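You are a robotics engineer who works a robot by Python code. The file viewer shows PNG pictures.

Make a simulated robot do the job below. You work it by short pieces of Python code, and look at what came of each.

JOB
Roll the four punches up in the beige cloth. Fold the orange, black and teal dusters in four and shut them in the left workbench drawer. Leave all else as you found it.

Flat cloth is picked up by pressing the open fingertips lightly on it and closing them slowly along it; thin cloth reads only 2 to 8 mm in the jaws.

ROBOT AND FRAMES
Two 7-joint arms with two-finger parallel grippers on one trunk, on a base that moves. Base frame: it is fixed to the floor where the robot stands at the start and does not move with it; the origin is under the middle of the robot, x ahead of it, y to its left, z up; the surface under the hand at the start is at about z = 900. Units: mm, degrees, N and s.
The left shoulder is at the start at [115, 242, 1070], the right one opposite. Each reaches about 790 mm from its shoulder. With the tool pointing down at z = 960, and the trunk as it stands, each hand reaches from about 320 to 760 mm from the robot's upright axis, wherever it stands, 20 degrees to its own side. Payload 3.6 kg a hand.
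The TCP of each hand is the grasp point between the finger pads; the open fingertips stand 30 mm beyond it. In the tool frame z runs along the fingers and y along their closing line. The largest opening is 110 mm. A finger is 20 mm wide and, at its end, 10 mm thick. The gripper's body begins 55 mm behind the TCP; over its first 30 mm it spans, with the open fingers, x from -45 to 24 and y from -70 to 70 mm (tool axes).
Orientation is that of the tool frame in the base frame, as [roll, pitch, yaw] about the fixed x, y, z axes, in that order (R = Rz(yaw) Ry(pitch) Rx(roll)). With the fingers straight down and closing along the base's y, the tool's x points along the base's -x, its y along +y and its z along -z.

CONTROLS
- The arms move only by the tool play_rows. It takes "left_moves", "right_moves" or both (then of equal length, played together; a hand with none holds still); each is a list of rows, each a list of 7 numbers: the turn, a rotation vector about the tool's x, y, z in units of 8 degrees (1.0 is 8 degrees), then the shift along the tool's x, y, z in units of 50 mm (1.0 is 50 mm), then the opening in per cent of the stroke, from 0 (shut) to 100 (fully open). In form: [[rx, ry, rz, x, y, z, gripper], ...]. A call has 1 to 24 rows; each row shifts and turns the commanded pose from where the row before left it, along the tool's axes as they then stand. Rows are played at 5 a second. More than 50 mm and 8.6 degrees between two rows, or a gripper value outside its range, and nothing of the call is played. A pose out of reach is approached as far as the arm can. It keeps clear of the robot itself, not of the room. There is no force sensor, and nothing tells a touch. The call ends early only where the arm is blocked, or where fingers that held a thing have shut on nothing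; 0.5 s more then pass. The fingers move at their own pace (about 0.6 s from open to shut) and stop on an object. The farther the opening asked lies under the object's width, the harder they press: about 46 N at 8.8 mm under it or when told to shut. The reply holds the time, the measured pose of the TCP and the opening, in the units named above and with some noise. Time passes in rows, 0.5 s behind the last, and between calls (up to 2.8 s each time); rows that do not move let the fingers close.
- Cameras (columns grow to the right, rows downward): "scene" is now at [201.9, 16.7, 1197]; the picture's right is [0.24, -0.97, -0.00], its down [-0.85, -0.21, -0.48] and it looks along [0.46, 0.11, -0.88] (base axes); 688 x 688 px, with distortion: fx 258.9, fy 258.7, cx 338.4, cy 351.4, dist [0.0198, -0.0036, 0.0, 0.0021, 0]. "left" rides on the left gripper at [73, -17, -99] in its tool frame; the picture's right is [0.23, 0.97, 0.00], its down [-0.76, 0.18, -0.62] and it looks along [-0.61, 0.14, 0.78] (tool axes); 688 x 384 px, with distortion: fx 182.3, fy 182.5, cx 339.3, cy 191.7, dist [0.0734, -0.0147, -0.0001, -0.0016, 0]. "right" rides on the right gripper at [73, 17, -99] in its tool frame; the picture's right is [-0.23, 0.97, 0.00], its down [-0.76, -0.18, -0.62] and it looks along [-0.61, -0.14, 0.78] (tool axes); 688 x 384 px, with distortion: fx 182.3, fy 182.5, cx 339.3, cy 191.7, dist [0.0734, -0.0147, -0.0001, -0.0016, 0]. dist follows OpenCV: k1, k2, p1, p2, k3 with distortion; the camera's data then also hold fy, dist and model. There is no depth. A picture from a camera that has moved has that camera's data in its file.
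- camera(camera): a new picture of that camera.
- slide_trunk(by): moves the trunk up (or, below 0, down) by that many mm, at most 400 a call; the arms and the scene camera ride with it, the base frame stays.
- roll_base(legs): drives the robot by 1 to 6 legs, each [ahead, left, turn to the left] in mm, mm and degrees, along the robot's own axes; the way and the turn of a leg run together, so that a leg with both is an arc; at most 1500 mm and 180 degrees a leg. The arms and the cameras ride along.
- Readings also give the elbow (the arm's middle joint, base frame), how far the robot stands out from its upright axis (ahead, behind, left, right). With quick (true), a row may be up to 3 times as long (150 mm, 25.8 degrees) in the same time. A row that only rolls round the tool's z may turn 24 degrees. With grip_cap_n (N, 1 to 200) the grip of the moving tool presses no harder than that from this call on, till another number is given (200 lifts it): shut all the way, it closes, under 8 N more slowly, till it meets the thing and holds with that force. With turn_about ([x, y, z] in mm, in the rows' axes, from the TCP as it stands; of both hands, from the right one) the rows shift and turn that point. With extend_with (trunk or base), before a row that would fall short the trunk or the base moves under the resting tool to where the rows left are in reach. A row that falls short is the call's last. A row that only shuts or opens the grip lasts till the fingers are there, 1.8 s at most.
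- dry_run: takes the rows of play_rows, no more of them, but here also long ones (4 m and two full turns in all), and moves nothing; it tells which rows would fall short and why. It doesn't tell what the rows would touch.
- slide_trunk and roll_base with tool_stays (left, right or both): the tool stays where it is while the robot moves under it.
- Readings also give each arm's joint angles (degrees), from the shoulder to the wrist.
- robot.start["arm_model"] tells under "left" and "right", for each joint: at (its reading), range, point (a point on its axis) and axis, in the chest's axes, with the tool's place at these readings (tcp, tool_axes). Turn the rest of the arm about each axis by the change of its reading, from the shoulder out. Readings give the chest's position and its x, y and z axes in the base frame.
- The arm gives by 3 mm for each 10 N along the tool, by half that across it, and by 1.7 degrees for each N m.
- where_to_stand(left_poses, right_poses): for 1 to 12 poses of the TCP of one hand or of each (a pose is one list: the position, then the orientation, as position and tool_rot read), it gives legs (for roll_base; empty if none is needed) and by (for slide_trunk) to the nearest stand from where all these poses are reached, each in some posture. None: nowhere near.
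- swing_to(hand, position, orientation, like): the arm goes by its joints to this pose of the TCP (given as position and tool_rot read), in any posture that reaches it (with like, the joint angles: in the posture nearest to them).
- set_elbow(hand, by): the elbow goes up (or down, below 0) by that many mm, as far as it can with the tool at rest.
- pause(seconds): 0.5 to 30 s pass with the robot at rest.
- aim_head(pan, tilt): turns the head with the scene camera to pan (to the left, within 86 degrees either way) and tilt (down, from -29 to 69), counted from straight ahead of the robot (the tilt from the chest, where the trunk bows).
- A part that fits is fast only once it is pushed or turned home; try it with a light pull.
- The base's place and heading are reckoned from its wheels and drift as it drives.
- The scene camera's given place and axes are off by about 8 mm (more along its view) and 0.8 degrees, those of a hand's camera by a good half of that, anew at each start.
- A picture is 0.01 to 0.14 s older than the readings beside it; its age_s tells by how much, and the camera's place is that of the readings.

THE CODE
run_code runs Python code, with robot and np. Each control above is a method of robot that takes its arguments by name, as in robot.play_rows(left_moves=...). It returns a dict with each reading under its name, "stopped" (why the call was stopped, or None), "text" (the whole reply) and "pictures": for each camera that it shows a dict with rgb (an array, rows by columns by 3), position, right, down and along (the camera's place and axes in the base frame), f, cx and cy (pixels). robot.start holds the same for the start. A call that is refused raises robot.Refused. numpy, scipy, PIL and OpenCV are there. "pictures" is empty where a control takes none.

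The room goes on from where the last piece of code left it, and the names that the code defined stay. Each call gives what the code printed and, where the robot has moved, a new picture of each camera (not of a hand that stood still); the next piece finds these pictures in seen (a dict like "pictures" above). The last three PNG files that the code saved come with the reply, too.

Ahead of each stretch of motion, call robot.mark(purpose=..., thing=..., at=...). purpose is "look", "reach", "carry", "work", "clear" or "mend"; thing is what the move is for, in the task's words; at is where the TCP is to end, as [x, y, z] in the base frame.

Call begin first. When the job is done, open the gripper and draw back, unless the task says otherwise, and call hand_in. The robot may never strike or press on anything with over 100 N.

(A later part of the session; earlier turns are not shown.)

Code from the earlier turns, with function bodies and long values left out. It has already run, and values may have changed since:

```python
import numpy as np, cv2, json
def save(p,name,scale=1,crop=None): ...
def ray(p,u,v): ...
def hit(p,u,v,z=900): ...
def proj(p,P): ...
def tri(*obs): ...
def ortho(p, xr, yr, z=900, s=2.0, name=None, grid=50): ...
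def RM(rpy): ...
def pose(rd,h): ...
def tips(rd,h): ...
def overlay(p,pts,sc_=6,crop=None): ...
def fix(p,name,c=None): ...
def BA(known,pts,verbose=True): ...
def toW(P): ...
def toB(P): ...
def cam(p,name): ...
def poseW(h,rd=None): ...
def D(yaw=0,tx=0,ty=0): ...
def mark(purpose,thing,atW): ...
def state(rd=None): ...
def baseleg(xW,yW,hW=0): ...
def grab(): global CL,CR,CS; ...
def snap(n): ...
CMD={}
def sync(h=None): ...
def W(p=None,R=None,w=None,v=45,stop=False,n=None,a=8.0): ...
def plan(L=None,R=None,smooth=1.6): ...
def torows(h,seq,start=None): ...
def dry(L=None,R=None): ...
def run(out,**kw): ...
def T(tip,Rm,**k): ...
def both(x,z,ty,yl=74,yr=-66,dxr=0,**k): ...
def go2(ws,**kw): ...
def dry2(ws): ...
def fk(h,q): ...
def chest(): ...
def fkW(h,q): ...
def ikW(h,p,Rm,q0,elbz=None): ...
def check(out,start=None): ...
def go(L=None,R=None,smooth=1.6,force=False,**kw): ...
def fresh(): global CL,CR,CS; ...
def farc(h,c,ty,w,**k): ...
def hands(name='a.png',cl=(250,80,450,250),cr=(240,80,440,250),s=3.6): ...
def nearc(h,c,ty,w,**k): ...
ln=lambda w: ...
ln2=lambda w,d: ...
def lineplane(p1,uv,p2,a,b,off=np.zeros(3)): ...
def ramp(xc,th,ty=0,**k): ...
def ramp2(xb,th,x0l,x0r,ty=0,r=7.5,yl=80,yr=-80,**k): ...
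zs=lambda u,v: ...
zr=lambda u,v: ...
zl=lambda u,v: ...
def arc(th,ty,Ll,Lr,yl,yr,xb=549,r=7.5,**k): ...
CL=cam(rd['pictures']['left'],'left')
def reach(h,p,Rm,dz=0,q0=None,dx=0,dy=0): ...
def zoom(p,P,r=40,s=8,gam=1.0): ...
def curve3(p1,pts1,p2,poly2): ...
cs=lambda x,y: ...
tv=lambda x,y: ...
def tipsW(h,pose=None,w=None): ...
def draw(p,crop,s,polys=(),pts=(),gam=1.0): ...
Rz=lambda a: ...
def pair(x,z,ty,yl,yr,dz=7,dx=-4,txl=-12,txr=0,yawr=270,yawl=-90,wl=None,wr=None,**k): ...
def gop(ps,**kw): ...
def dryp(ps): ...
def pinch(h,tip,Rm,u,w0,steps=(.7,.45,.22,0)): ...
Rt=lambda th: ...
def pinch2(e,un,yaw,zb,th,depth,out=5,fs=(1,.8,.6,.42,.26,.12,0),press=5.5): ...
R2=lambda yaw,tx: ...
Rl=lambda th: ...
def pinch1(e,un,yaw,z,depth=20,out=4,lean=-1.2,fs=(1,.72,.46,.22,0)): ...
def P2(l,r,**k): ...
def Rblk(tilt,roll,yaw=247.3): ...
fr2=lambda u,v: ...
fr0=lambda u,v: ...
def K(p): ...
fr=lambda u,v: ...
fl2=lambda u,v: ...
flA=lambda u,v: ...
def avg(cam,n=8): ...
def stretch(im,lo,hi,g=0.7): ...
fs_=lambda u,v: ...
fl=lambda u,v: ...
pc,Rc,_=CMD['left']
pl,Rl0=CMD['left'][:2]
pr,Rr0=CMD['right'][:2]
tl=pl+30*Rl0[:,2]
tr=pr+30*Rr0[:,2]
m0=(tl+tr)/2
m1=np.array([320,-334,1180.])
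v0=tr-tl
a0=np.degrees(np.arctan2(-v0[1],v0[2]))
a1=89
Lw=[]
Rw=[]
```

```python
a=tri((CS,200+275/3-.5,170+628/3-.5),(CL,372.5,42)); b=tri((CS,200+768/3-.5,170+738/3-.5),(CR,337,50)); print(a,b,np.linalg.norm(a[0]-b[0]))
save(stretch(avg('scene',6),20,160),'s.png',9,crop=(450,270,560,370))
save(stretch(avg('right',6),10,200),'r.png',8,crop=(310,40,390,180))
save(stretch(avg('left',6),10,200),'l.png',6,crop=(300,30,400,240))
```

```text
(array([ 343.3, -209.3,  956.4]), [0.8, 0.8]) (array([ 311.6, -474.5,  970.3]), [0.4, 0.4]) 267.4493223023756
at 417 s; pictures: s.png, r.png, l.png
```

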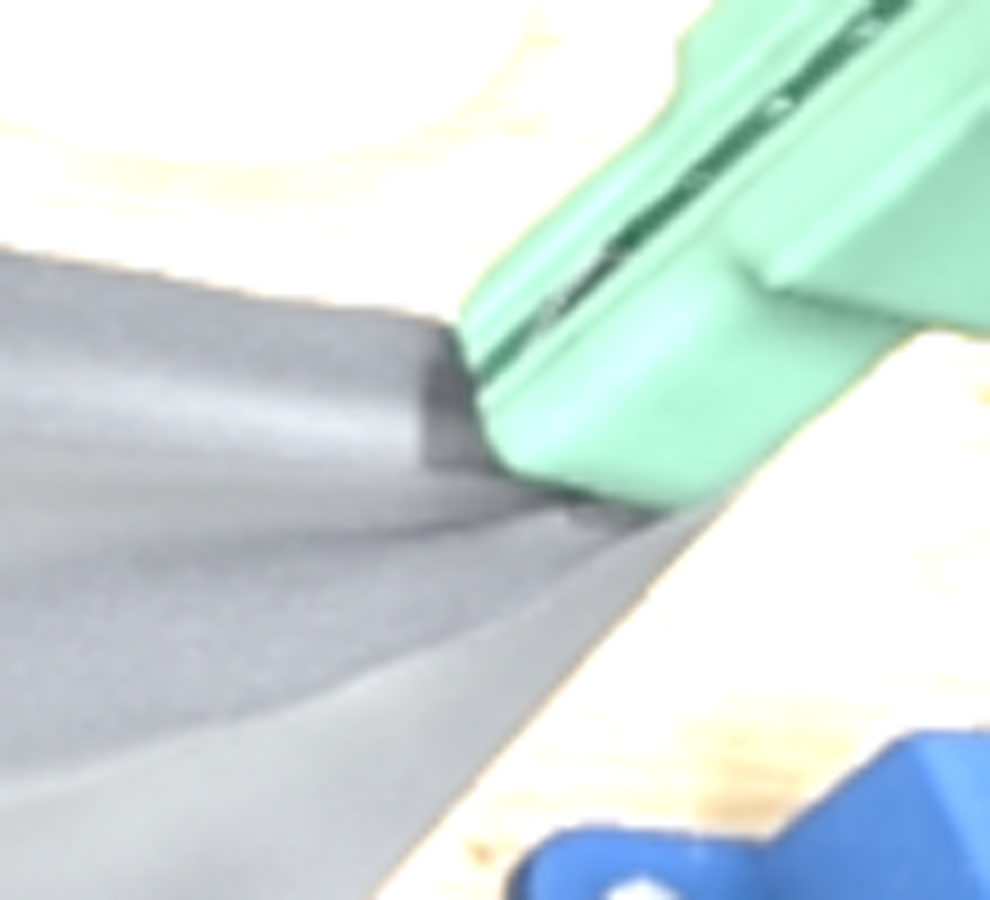

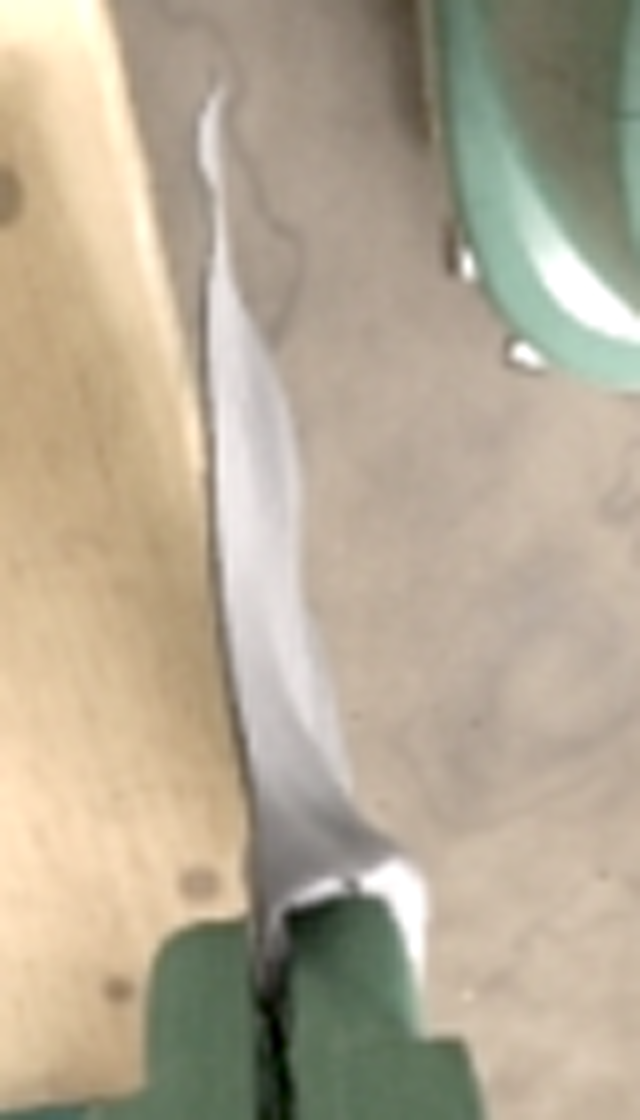

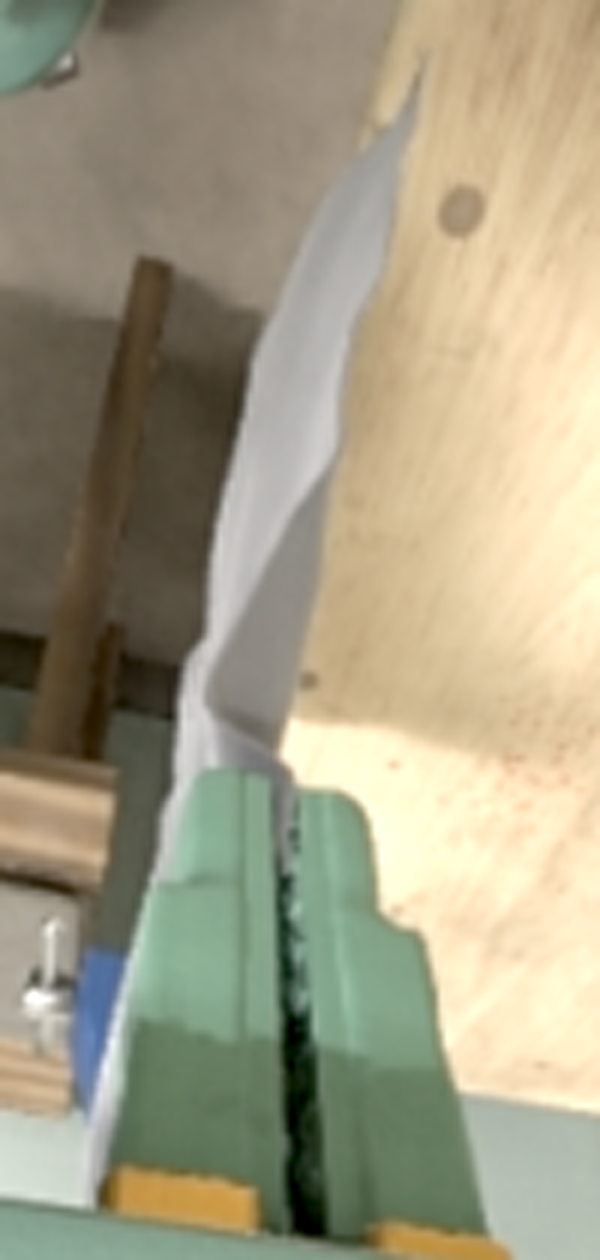

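```python
kw=dict(txl=-20,txr=10,yawr=90)
ps=[pair(296,1155,8,-220,-447,dz=-2,dx=-4,**kw),
    pair(294,1100,10,-220,-447,dz=-4,dx=-4,**kw),
    pair(297,995,10,-220,-447,dz=-4,dx=-4,**kw),
    pair(348,960,12,-219,-446,dz=1,dx=-8,v=35,**kw),
    pair(440,936,12,-217,-444,dz=5,dx=-11,v=35,**kw),
    pair(560,926,3,-215,-442,dz=5,dx=-12,v=35,**kw),
    pair(598,918,-4,-215,-442,dz=5,dx=-12,v=25,**kw)]
mark('work','black duster',[596,-205,946])
gop(ps)
fresh()
ortho(CS,(320,680),(-520,-140),z=902,s=2.5,name='o.png')
save(draw(CL,(0,0,460,260),2,gam=0.6),'l.png');save(draw(CR,(230,0,688,260),2,gam=0.6),'r.png')
```

```text
left [ 596.2 -205.1  945.9] err [ 0.1 -0.4 -0.2] rot 0.3 w 1.9 rows 14 q [73, 25, -66, 69, 107, -94, -25]
right [ 584.7 -447.4  952.3] err [ 0.8 -0.2 -0.2] rot 0.2 w 1.9 rows 14 q [91, 24, -96, 71, -112, 83, 112]
at 421 s; pictures: scene, right, left, o.png, l.png, r.png
```

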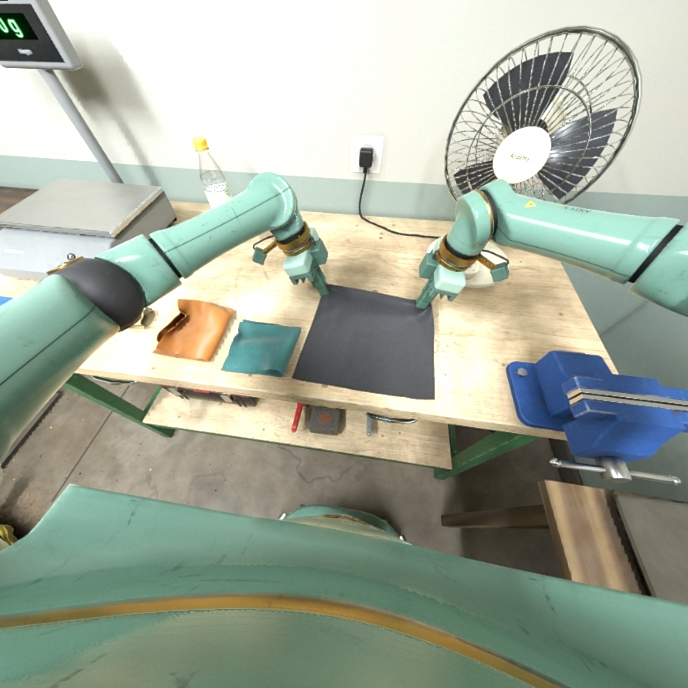

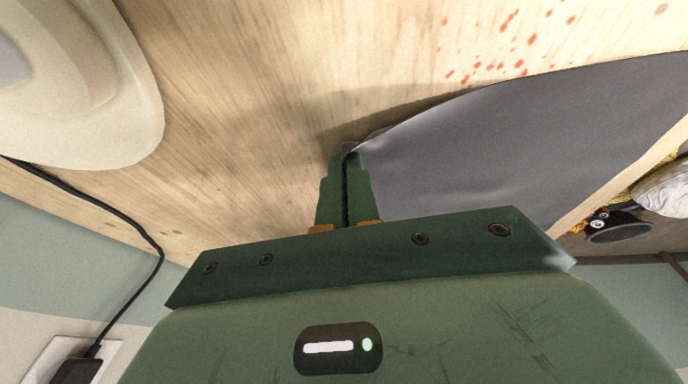

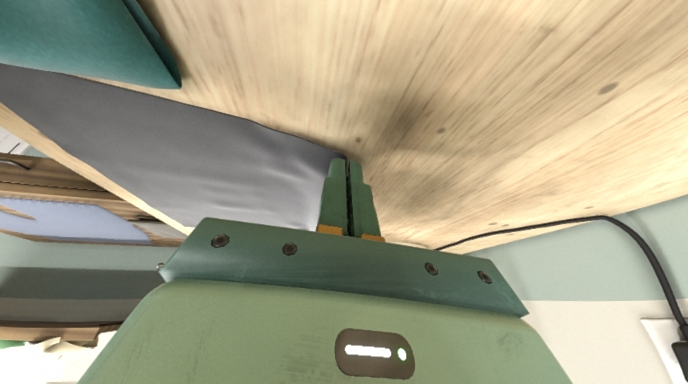

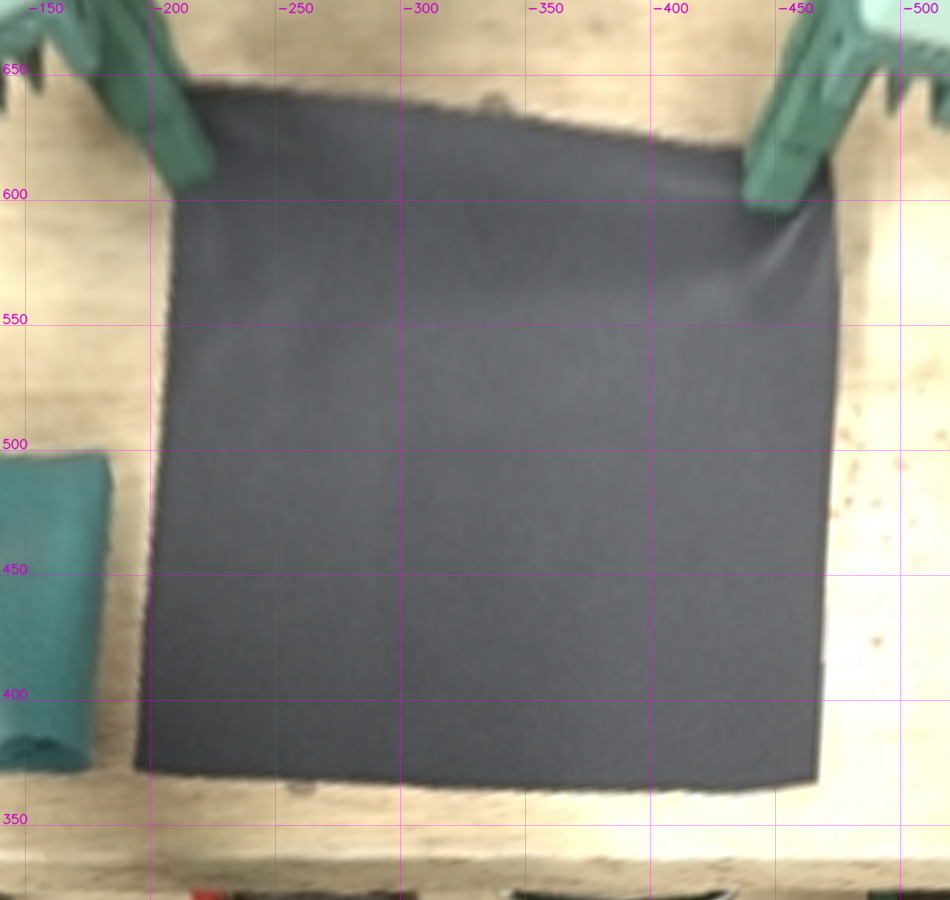

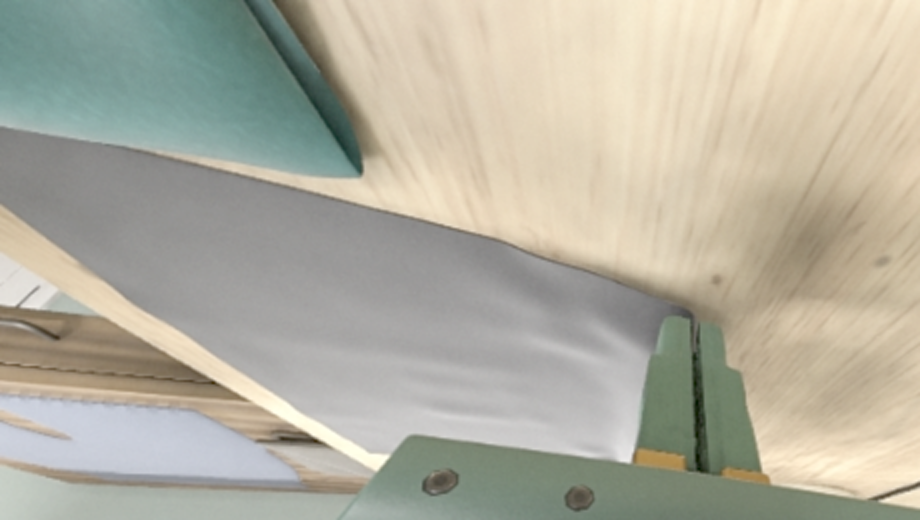

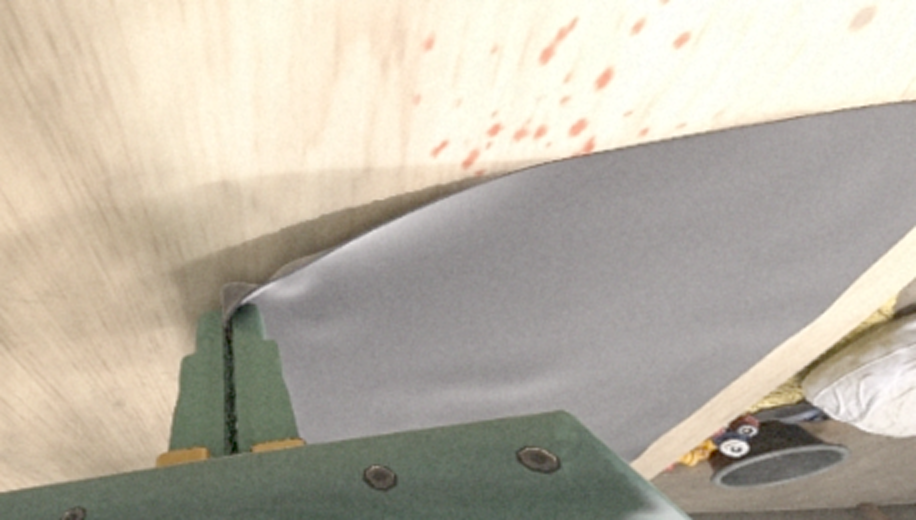

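```python
def P3(l,r,**k):
    return T(l[:3],D(*l[3:]),**k),T(r[:3],D(*r[3:]),**k)
ps=[P3((574,-214,953,-90,-20,-6),(564,-441,955,100,10,-4),v=30),
    P3((542,-212,986,-93,-20,-8),(533,-439,986,116,10,-4),v=30),
    P3((511,-210,1001,-97,-19,-10),(502,-438,1001,134,11,-4),v=25),
    P3((481,-208,975,-104,-18,-12),(472,-437,976,155,12,-4),v=25),
    P3((449,-206,943,-112,-16,-14),(440,-437,945,176,13,-4),v=25),
    P3((424,-205,921,-119,-15,-16),(415,-438,924,191,14,-4),v=20),
    P3((406,-205,912,-124,-14,-17),(396,-439,916,200,15,-4),v=14)]
mark('work','black duster',[398,-198,940])
gop(ps)
fresh()
ortho(CS,(320,620),(-520,-140),z=905,s=2.5,name='o.png')
save(draw(CL,(200,0,560,240),3,gam=0.6),'l.png');save(draw(CR,(130,0,490,240),3,gam=0.6),'r.png')
```

```text
left [ 397.3 -198.6  940.1] err [-0.2 -0.8  0.3] rot 0.3 w 1.9 rows 15 q [60, 48, -73, 131, 80, -96, -18]
right [ 394.9 -447.3  944.6] err [ 0.9 -0.5 -0.3] rot 0.3 w 1.9 rows 15 q [97, 43, -110, 123, -120, 68, 42]
at 424 s; pictures: scene, right, left, o.png, l.png, r.png
```

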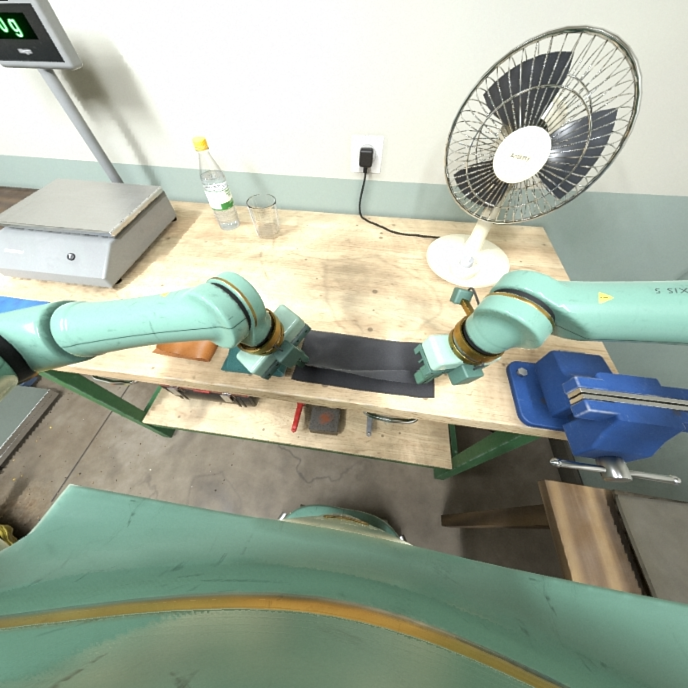

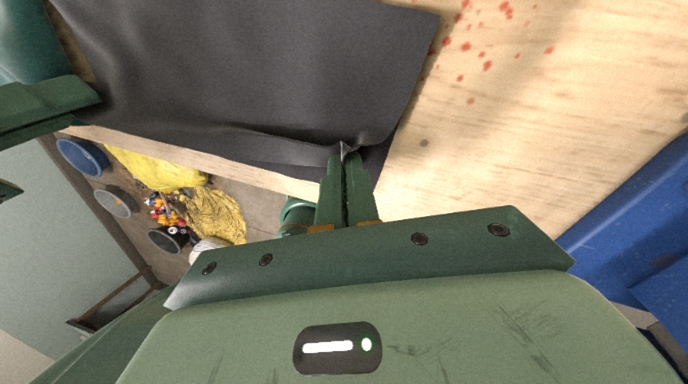

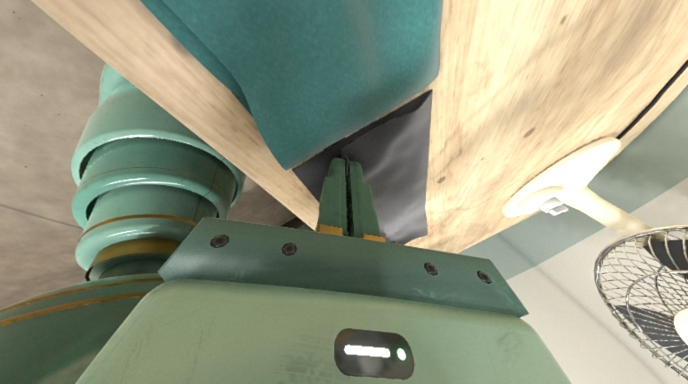

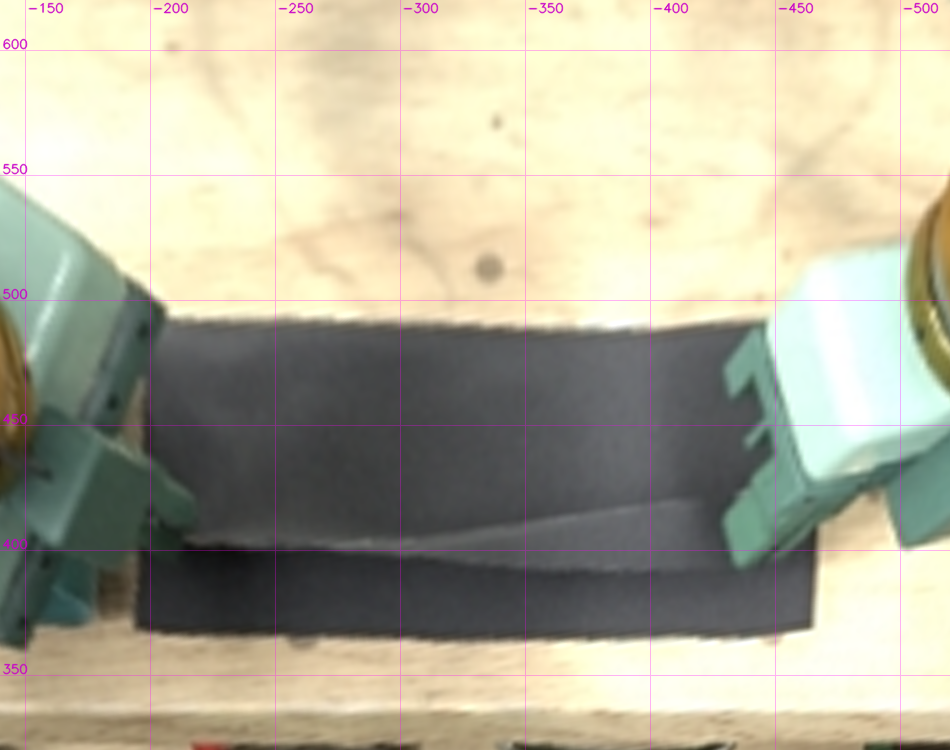

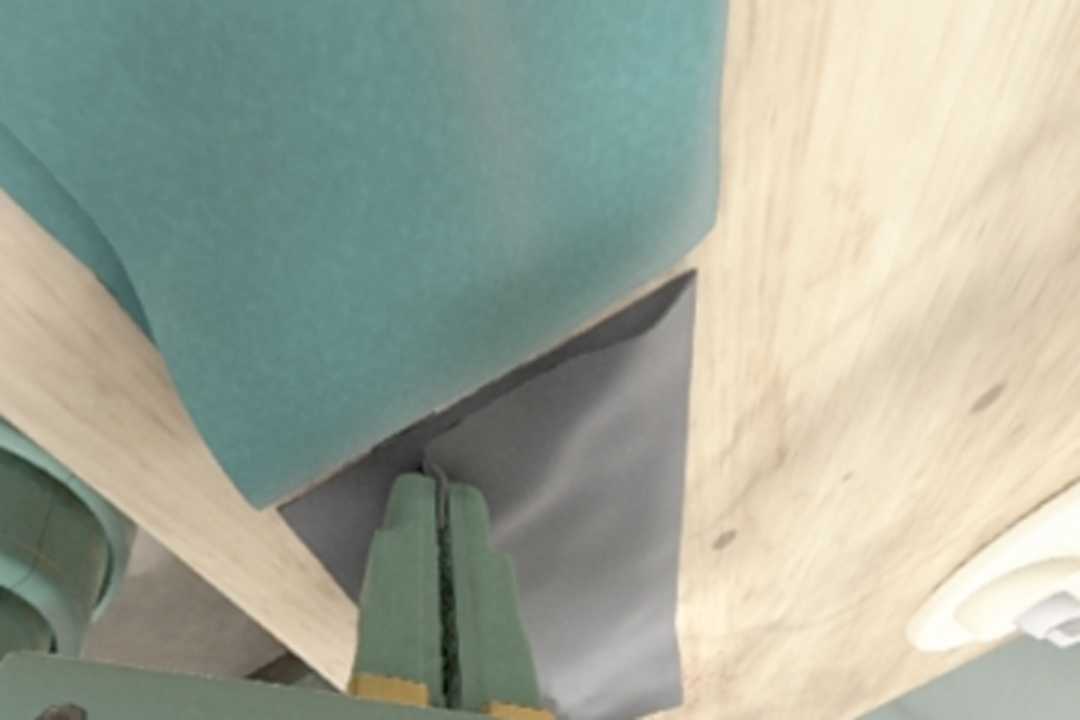

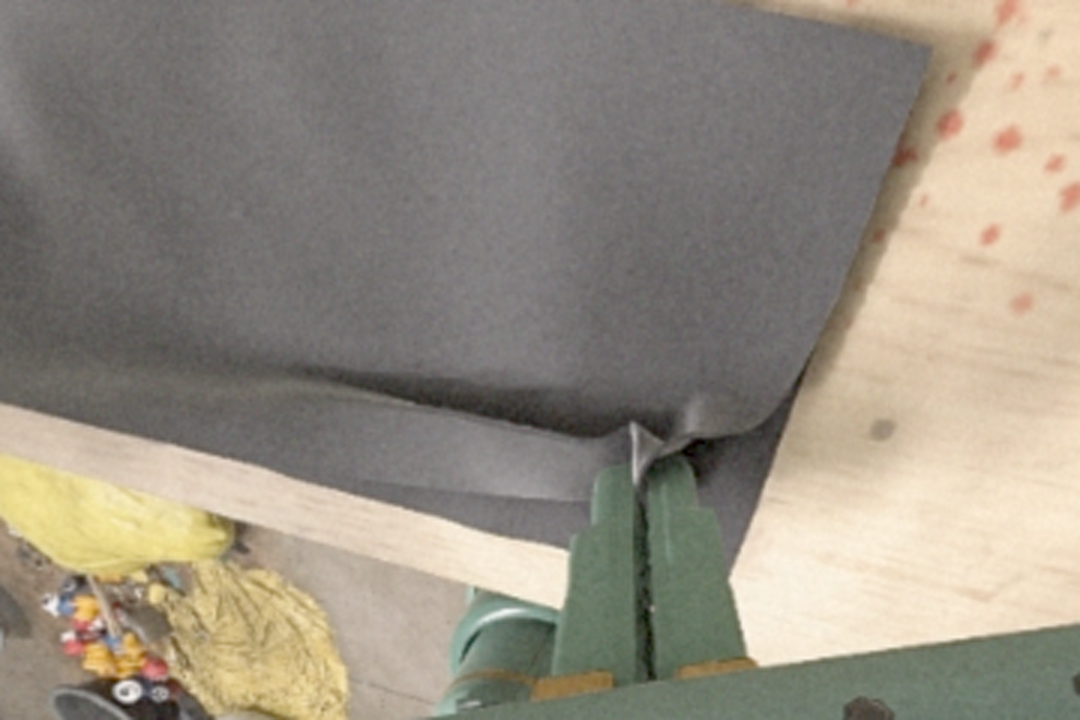

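```python
DL=D(-124,-14,-19); DR=D(200,15,-8)
go(L=[T([399,-204,910],DL,v=10)],R=[T([384,-439,914],DR,v=10)])
mark('clear','black duster',[372,-190,990])
Lw=[T([395,-203,911],DL,w=12,n=1),T([386,-201,914],DL,w=20,n=1),T([375,-199,920],DL,w=22,n=1),T([371,-198,935],D(-126,-12,-16),n=1),T([376,-202,962],D(-132,-10,-12),n=1)]
Rw=[T([382,-443,914],DR,w=12,n=1),T([378,-452,916],DR,w=20,n=1),T([374,-464,920],DR,w=22,n=1),T([373,-470,937],D(200,12,-6),n=1),T([378,-478,965],D(200,8,-4),n=1)]
go(L=Lw,R=Rw)
fresh()
ortho(CS,(320,620),(-520,-140),z=905,s=2.5,name='o.png')
save(draw(CL,(200,0,560,240),3,gam=0.6),'l.png');save(draw(CR,(130,0,490,240),3,gam=0.6),'r.png')
```

```text
left [ 389.1 -197.3  938.2] err [-0.4 -0.5  0.7] rot 0.2 w 1.9 rows 2 q [59, 48, -73, 134, 77, -96, -17]
right [ 380.1 -447.1  942.7] err [ 0.2 -0.3  0. ] rot 0.1 w 1.9 rows 2 q [97, 44, -111, 128, -130, 68, 49]
left [ 369.6 -197.6  991.3] err [-0.3 -0.8  0.4] rot 0.2 w 22.9 rows 5 q [72, 46, -74, 136, 100, -109, -12]
right [ 375.9 -483.   994.4] err [ 0.  -0.8 -0.2] rot 0.4 w 22.9 rows 5 q [108, 47, -111, 130, -118, 79, 40]
at 427 s; pictures: scene, right, left, o.png, l.png, r.png
```

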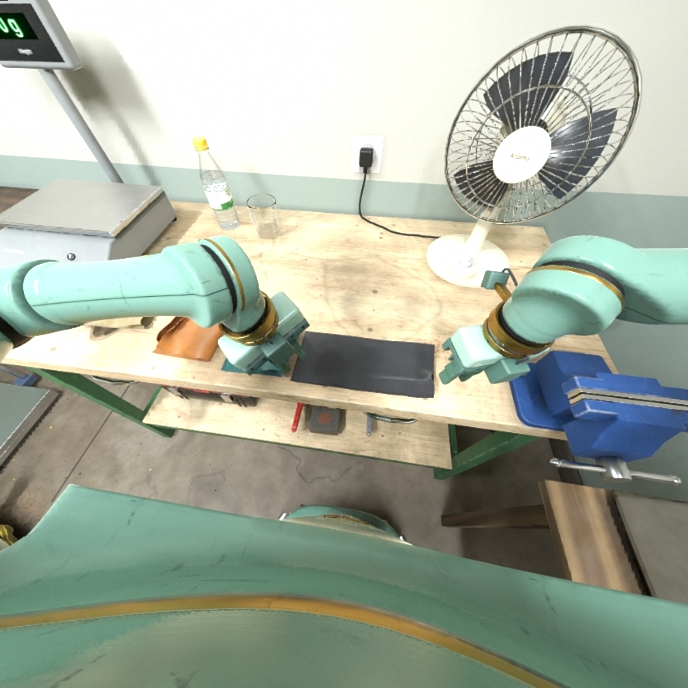

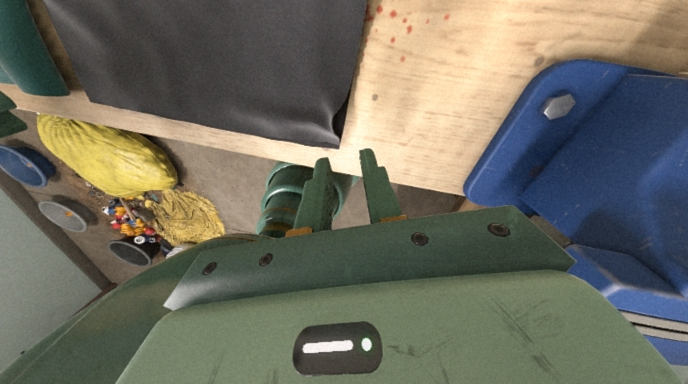

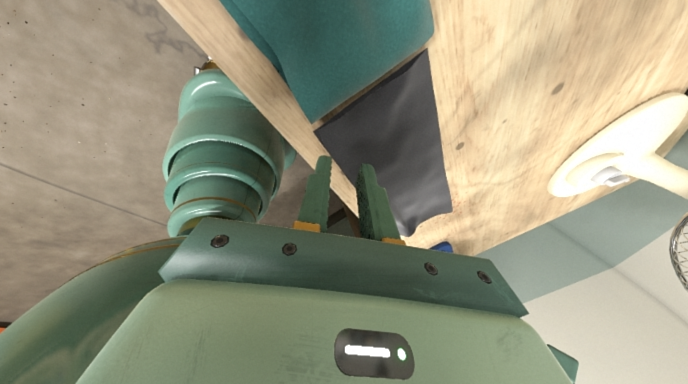

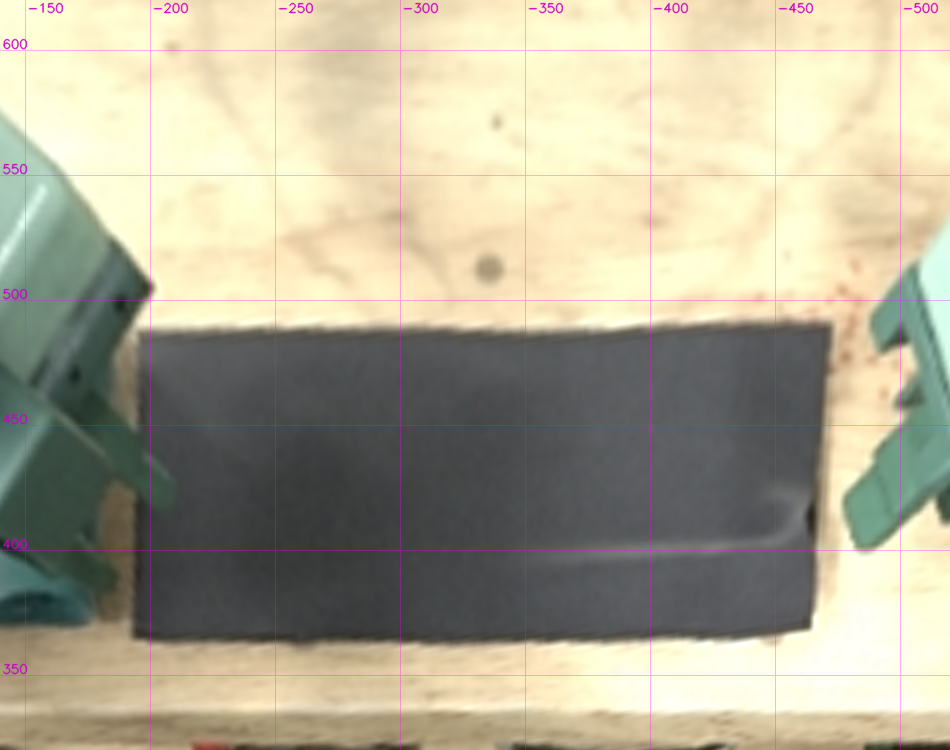

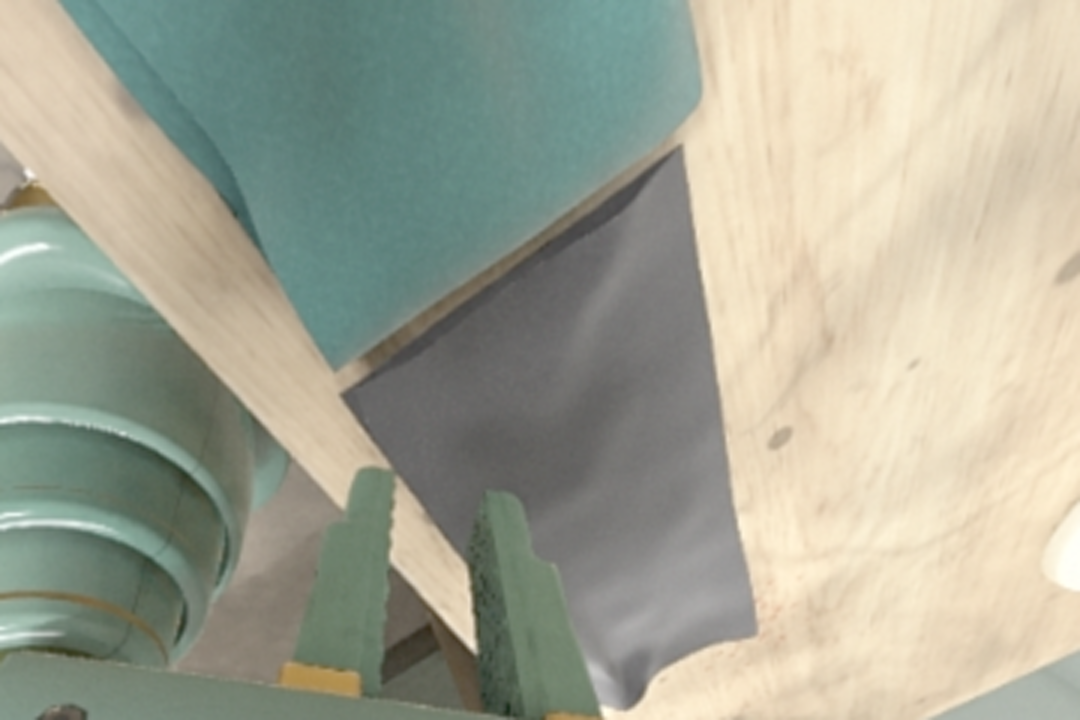

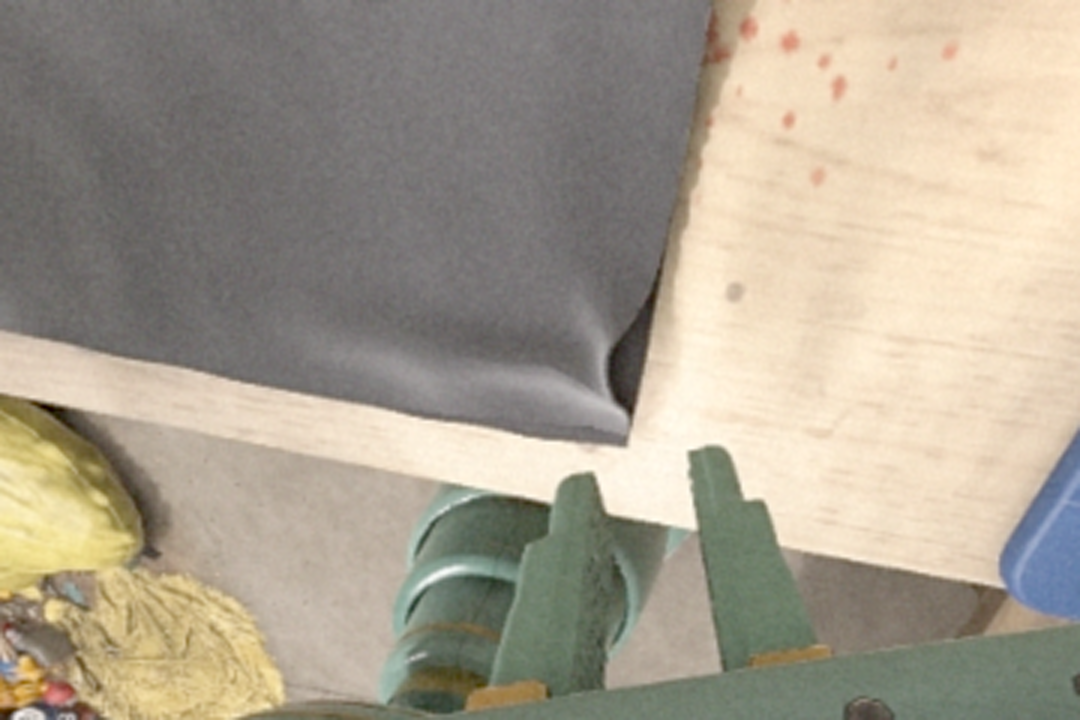

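```python
for y,z,tx in ((-450,900,3),(-350,980,-16),(-280,962,-34),(-225,918,-43),(-225,918,-30),(-195,916,-14)):
    Rm=R2(-2,tx); print(y,tx,reach('right',T([428,y,z],Rm)['p'],Rm))
ortho(CR,(350,470),(-500,-380),z=905,s=7,name='o.png',grid=10)
```

```text
-450 3 (array([  98.,   33., -111.,  110., -118.,   80.,   56.]), 0.0, array([ 339., -719., 1217.]))
-350 -16 (array([ 110.,    2., -111.,   91., -110.,  104.,   53.]), 0.0, array([ 371., -557., 1283.]))
-280 -34 (array([  92.,  -22., -101.,   56., -156.,  149.,   17.]), 0.0, array([ 342., -428., 1194.]))
-225 -43 (array([  84.,  -22.,  -98.,   58., -163.,  145.,   23.]), 64.0, array([ 335., -427., 1157.]))
-225 -30 (array([  82.,  -22.,  -92.,   56., -163.,  140.,   25.]), 29.9, array([ 334., -427., 1150.]))
-195 -14 (array([  82.,  -22.,  -90.,   55., -149.,  123.,   36.]), 8.8, array([ 335., -427., 1154.]))
at 427 s; pictures: o.png
```

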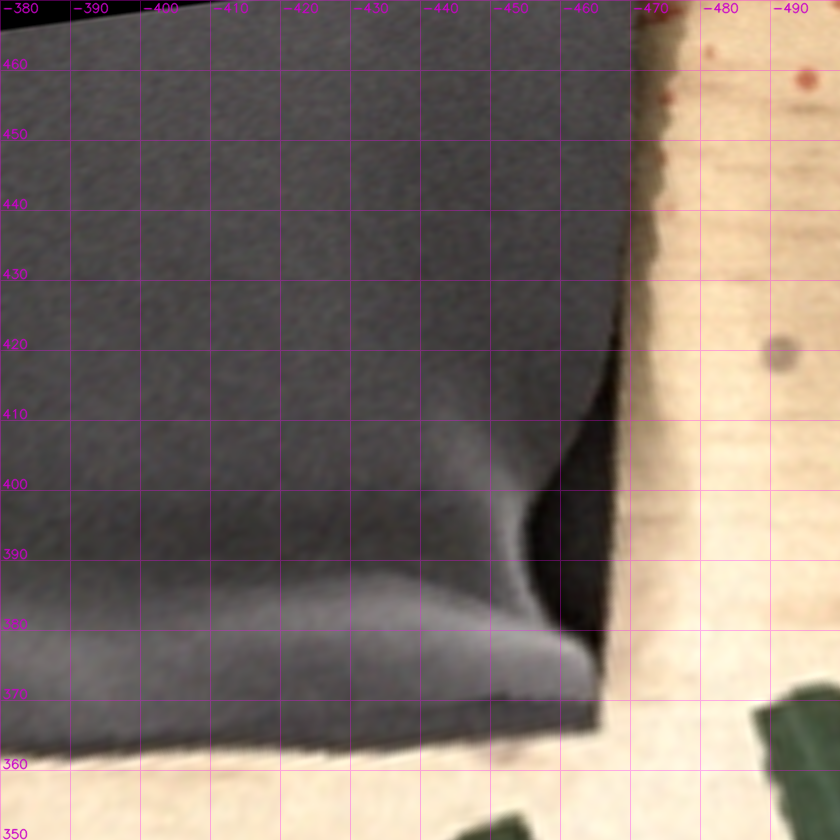

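```python
mark('reach','black duster right end',[430,-450,960])
Lw=[T([392,-260,968],D(-148,-6,-7),w=30),T([415,-360,960],D(-168,-2,-2),w=37),T([430,-449,930],D(-182),w=37)]
Rw=[T([385,-520,1060],D(196,4,0)),T([385,-610,1115],D(190,0,0)),T([385,-650,1125],D(186,0,0))]
go(L=Lw,R=Rw)
fresh()
ortho(CL,(350,520),(-500,-370),z=901,s=6,name='o.png',grid=10)
```

```text
left [ 430.1 -448.7  959.9] err [ 0.1  0.3 -0.1] rot 0.2 w 37.9 rows 7 q [76, -10, -79, 73, 108, -120, -61]
right [ 384.8 -650.6 1154.8] err [-0.2 -0.6 -0.2] rot 0.4 w 22.9 rows 7 q [140, 68, -116, 120, -108, 116, 4]
at 429 s; pictures: scene, right, left, o.png
```

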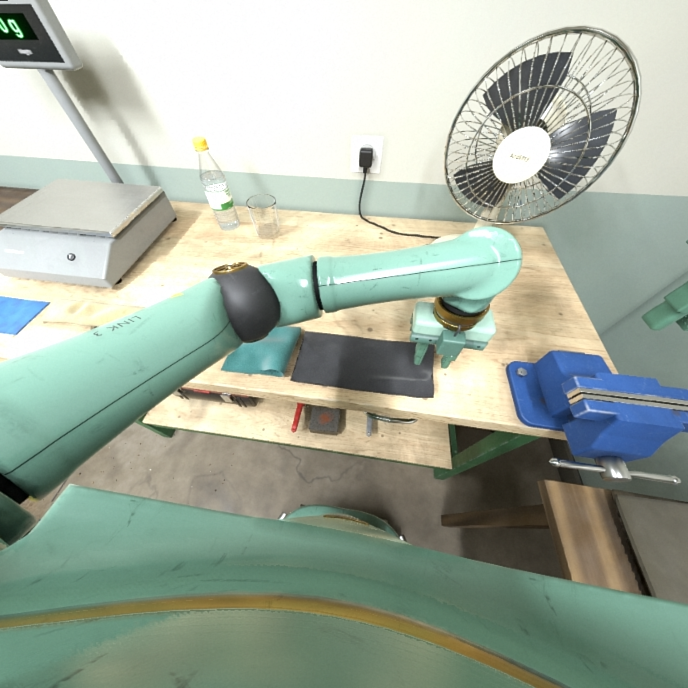

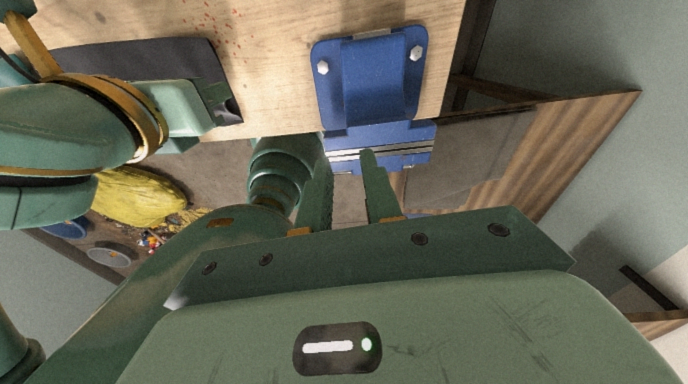

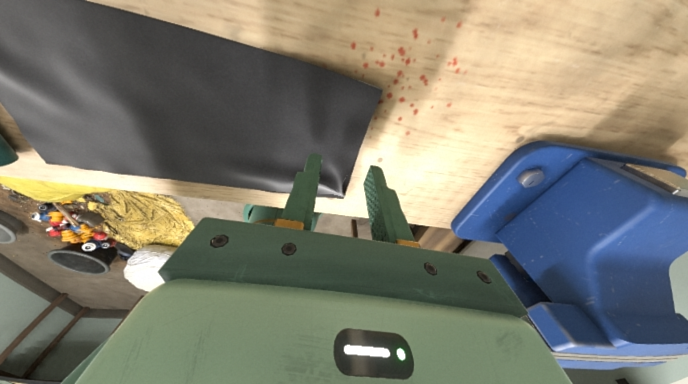

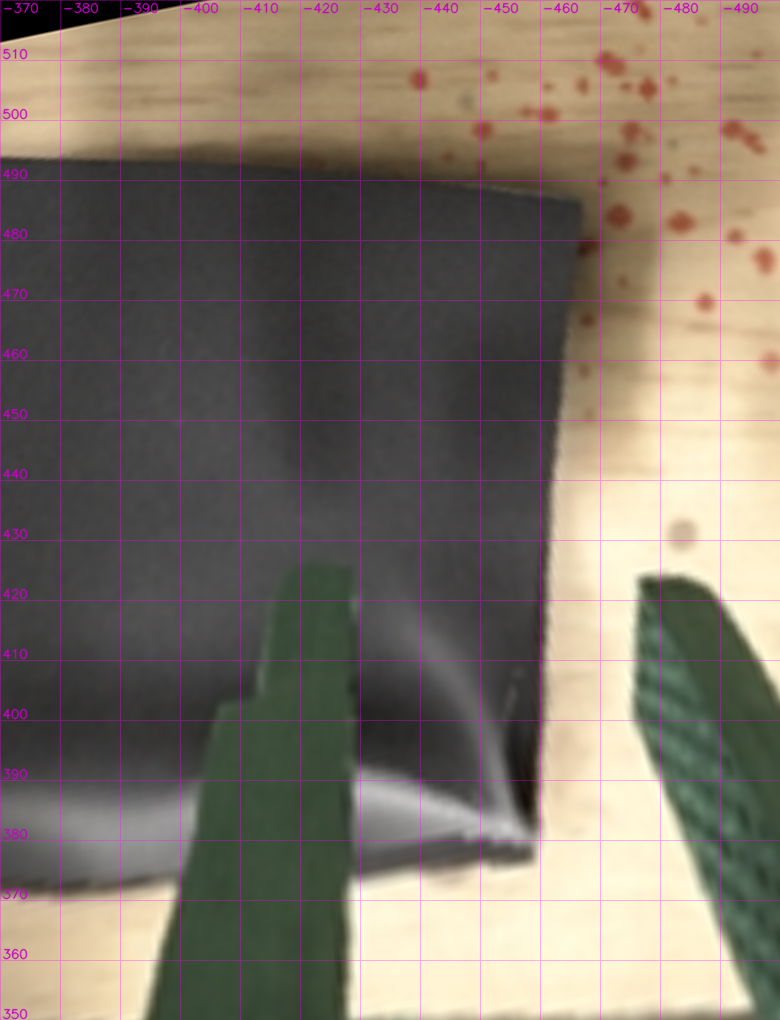

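```python
un=np.array([0.052,0.9986,0]); e=np.array([435,-461.6,0])
ws=pinch2(e,un,-183,897.3,2.1,31,out=6)
R0=ws[0]['R']; p0=ws[0]['p']
pl=ws[-2]['p']; Rl=ws[-2]['R']
go(L=[W(p0+[0,0,12],R0,v=25),ws[0],W(n=1)]+ws[1:-1]+[W(n=1),W(pl+[0,0,3],Rl,n=1),W(n=1)])
fresh()
save(stretch(avg('left',4),5,200),'l.png',4,crop=(220,60,460,240))
save(stretch(avg('scene',4),20,200),'s.png',7,crop=(360,320,480,420))
```

```text
left [ 435.9 -435.6  928.6] err [-0.5 -1.9  3.1] rot 0.2 w 10.7 rows 12 q [74, -12, -81, 68, 105, -123, -63]
at 432 s; pictures: scene, left, l.png, s.png
```

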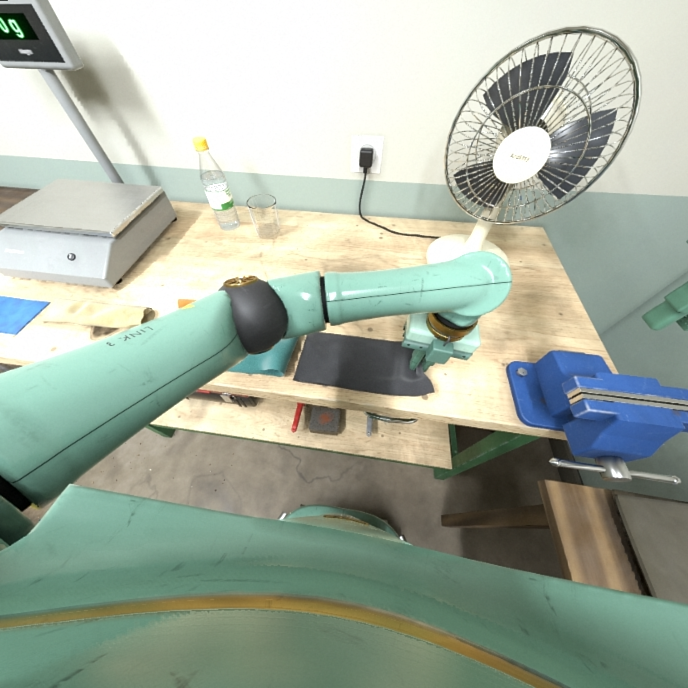

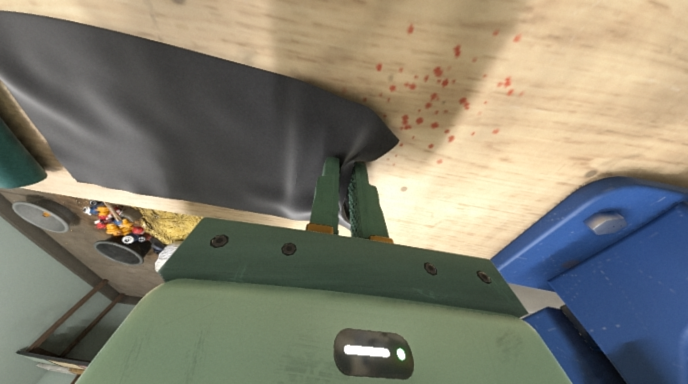

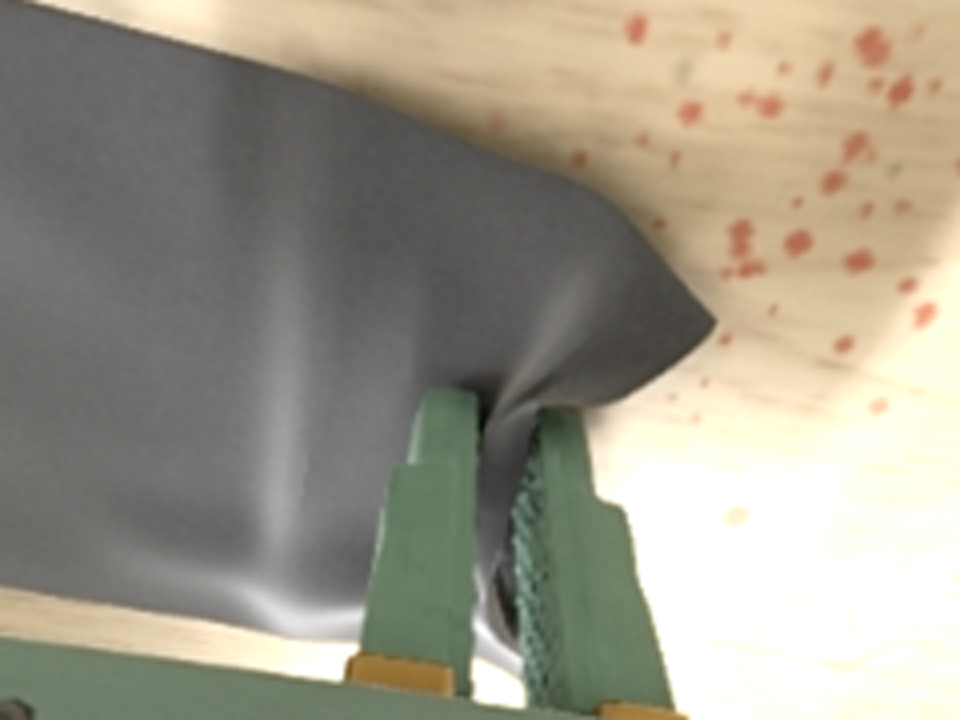

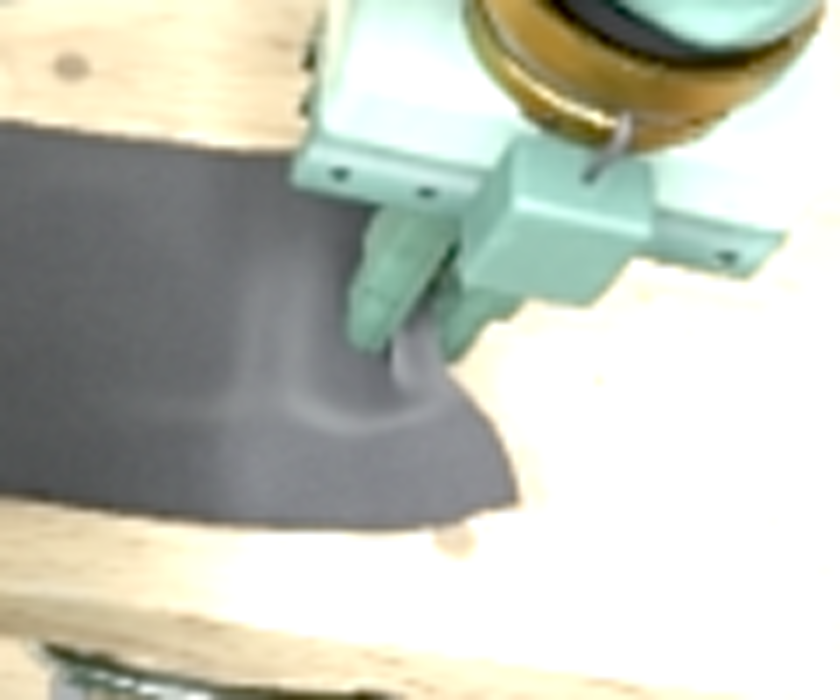

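```python
mark('work','black duster',[432,-195,940])
go(L=[T([436,-425,914],R2(-3,3),v=15),T([436,-405,938],R2(-3,-3),v=25),T([435,-379,962],R2(-2,-9),v=28)])
fresh()
save(stretch(avg('left',4),5,200),'l.png',3,crop=(120,20,460,260))
save(stretch(avg('scene',4),20,200),'s.png',6,crop=(280,290,480,420))
```

```text
left [ 435.1 -374.4  991. ] err [-0.1 -0.  -0.6] rot 0.2 w 10.7 rows 4 q [74, 8, -72, 94, 110, -119, -61]
at 434 s; pictures: scene, left, l.png, s.png
```

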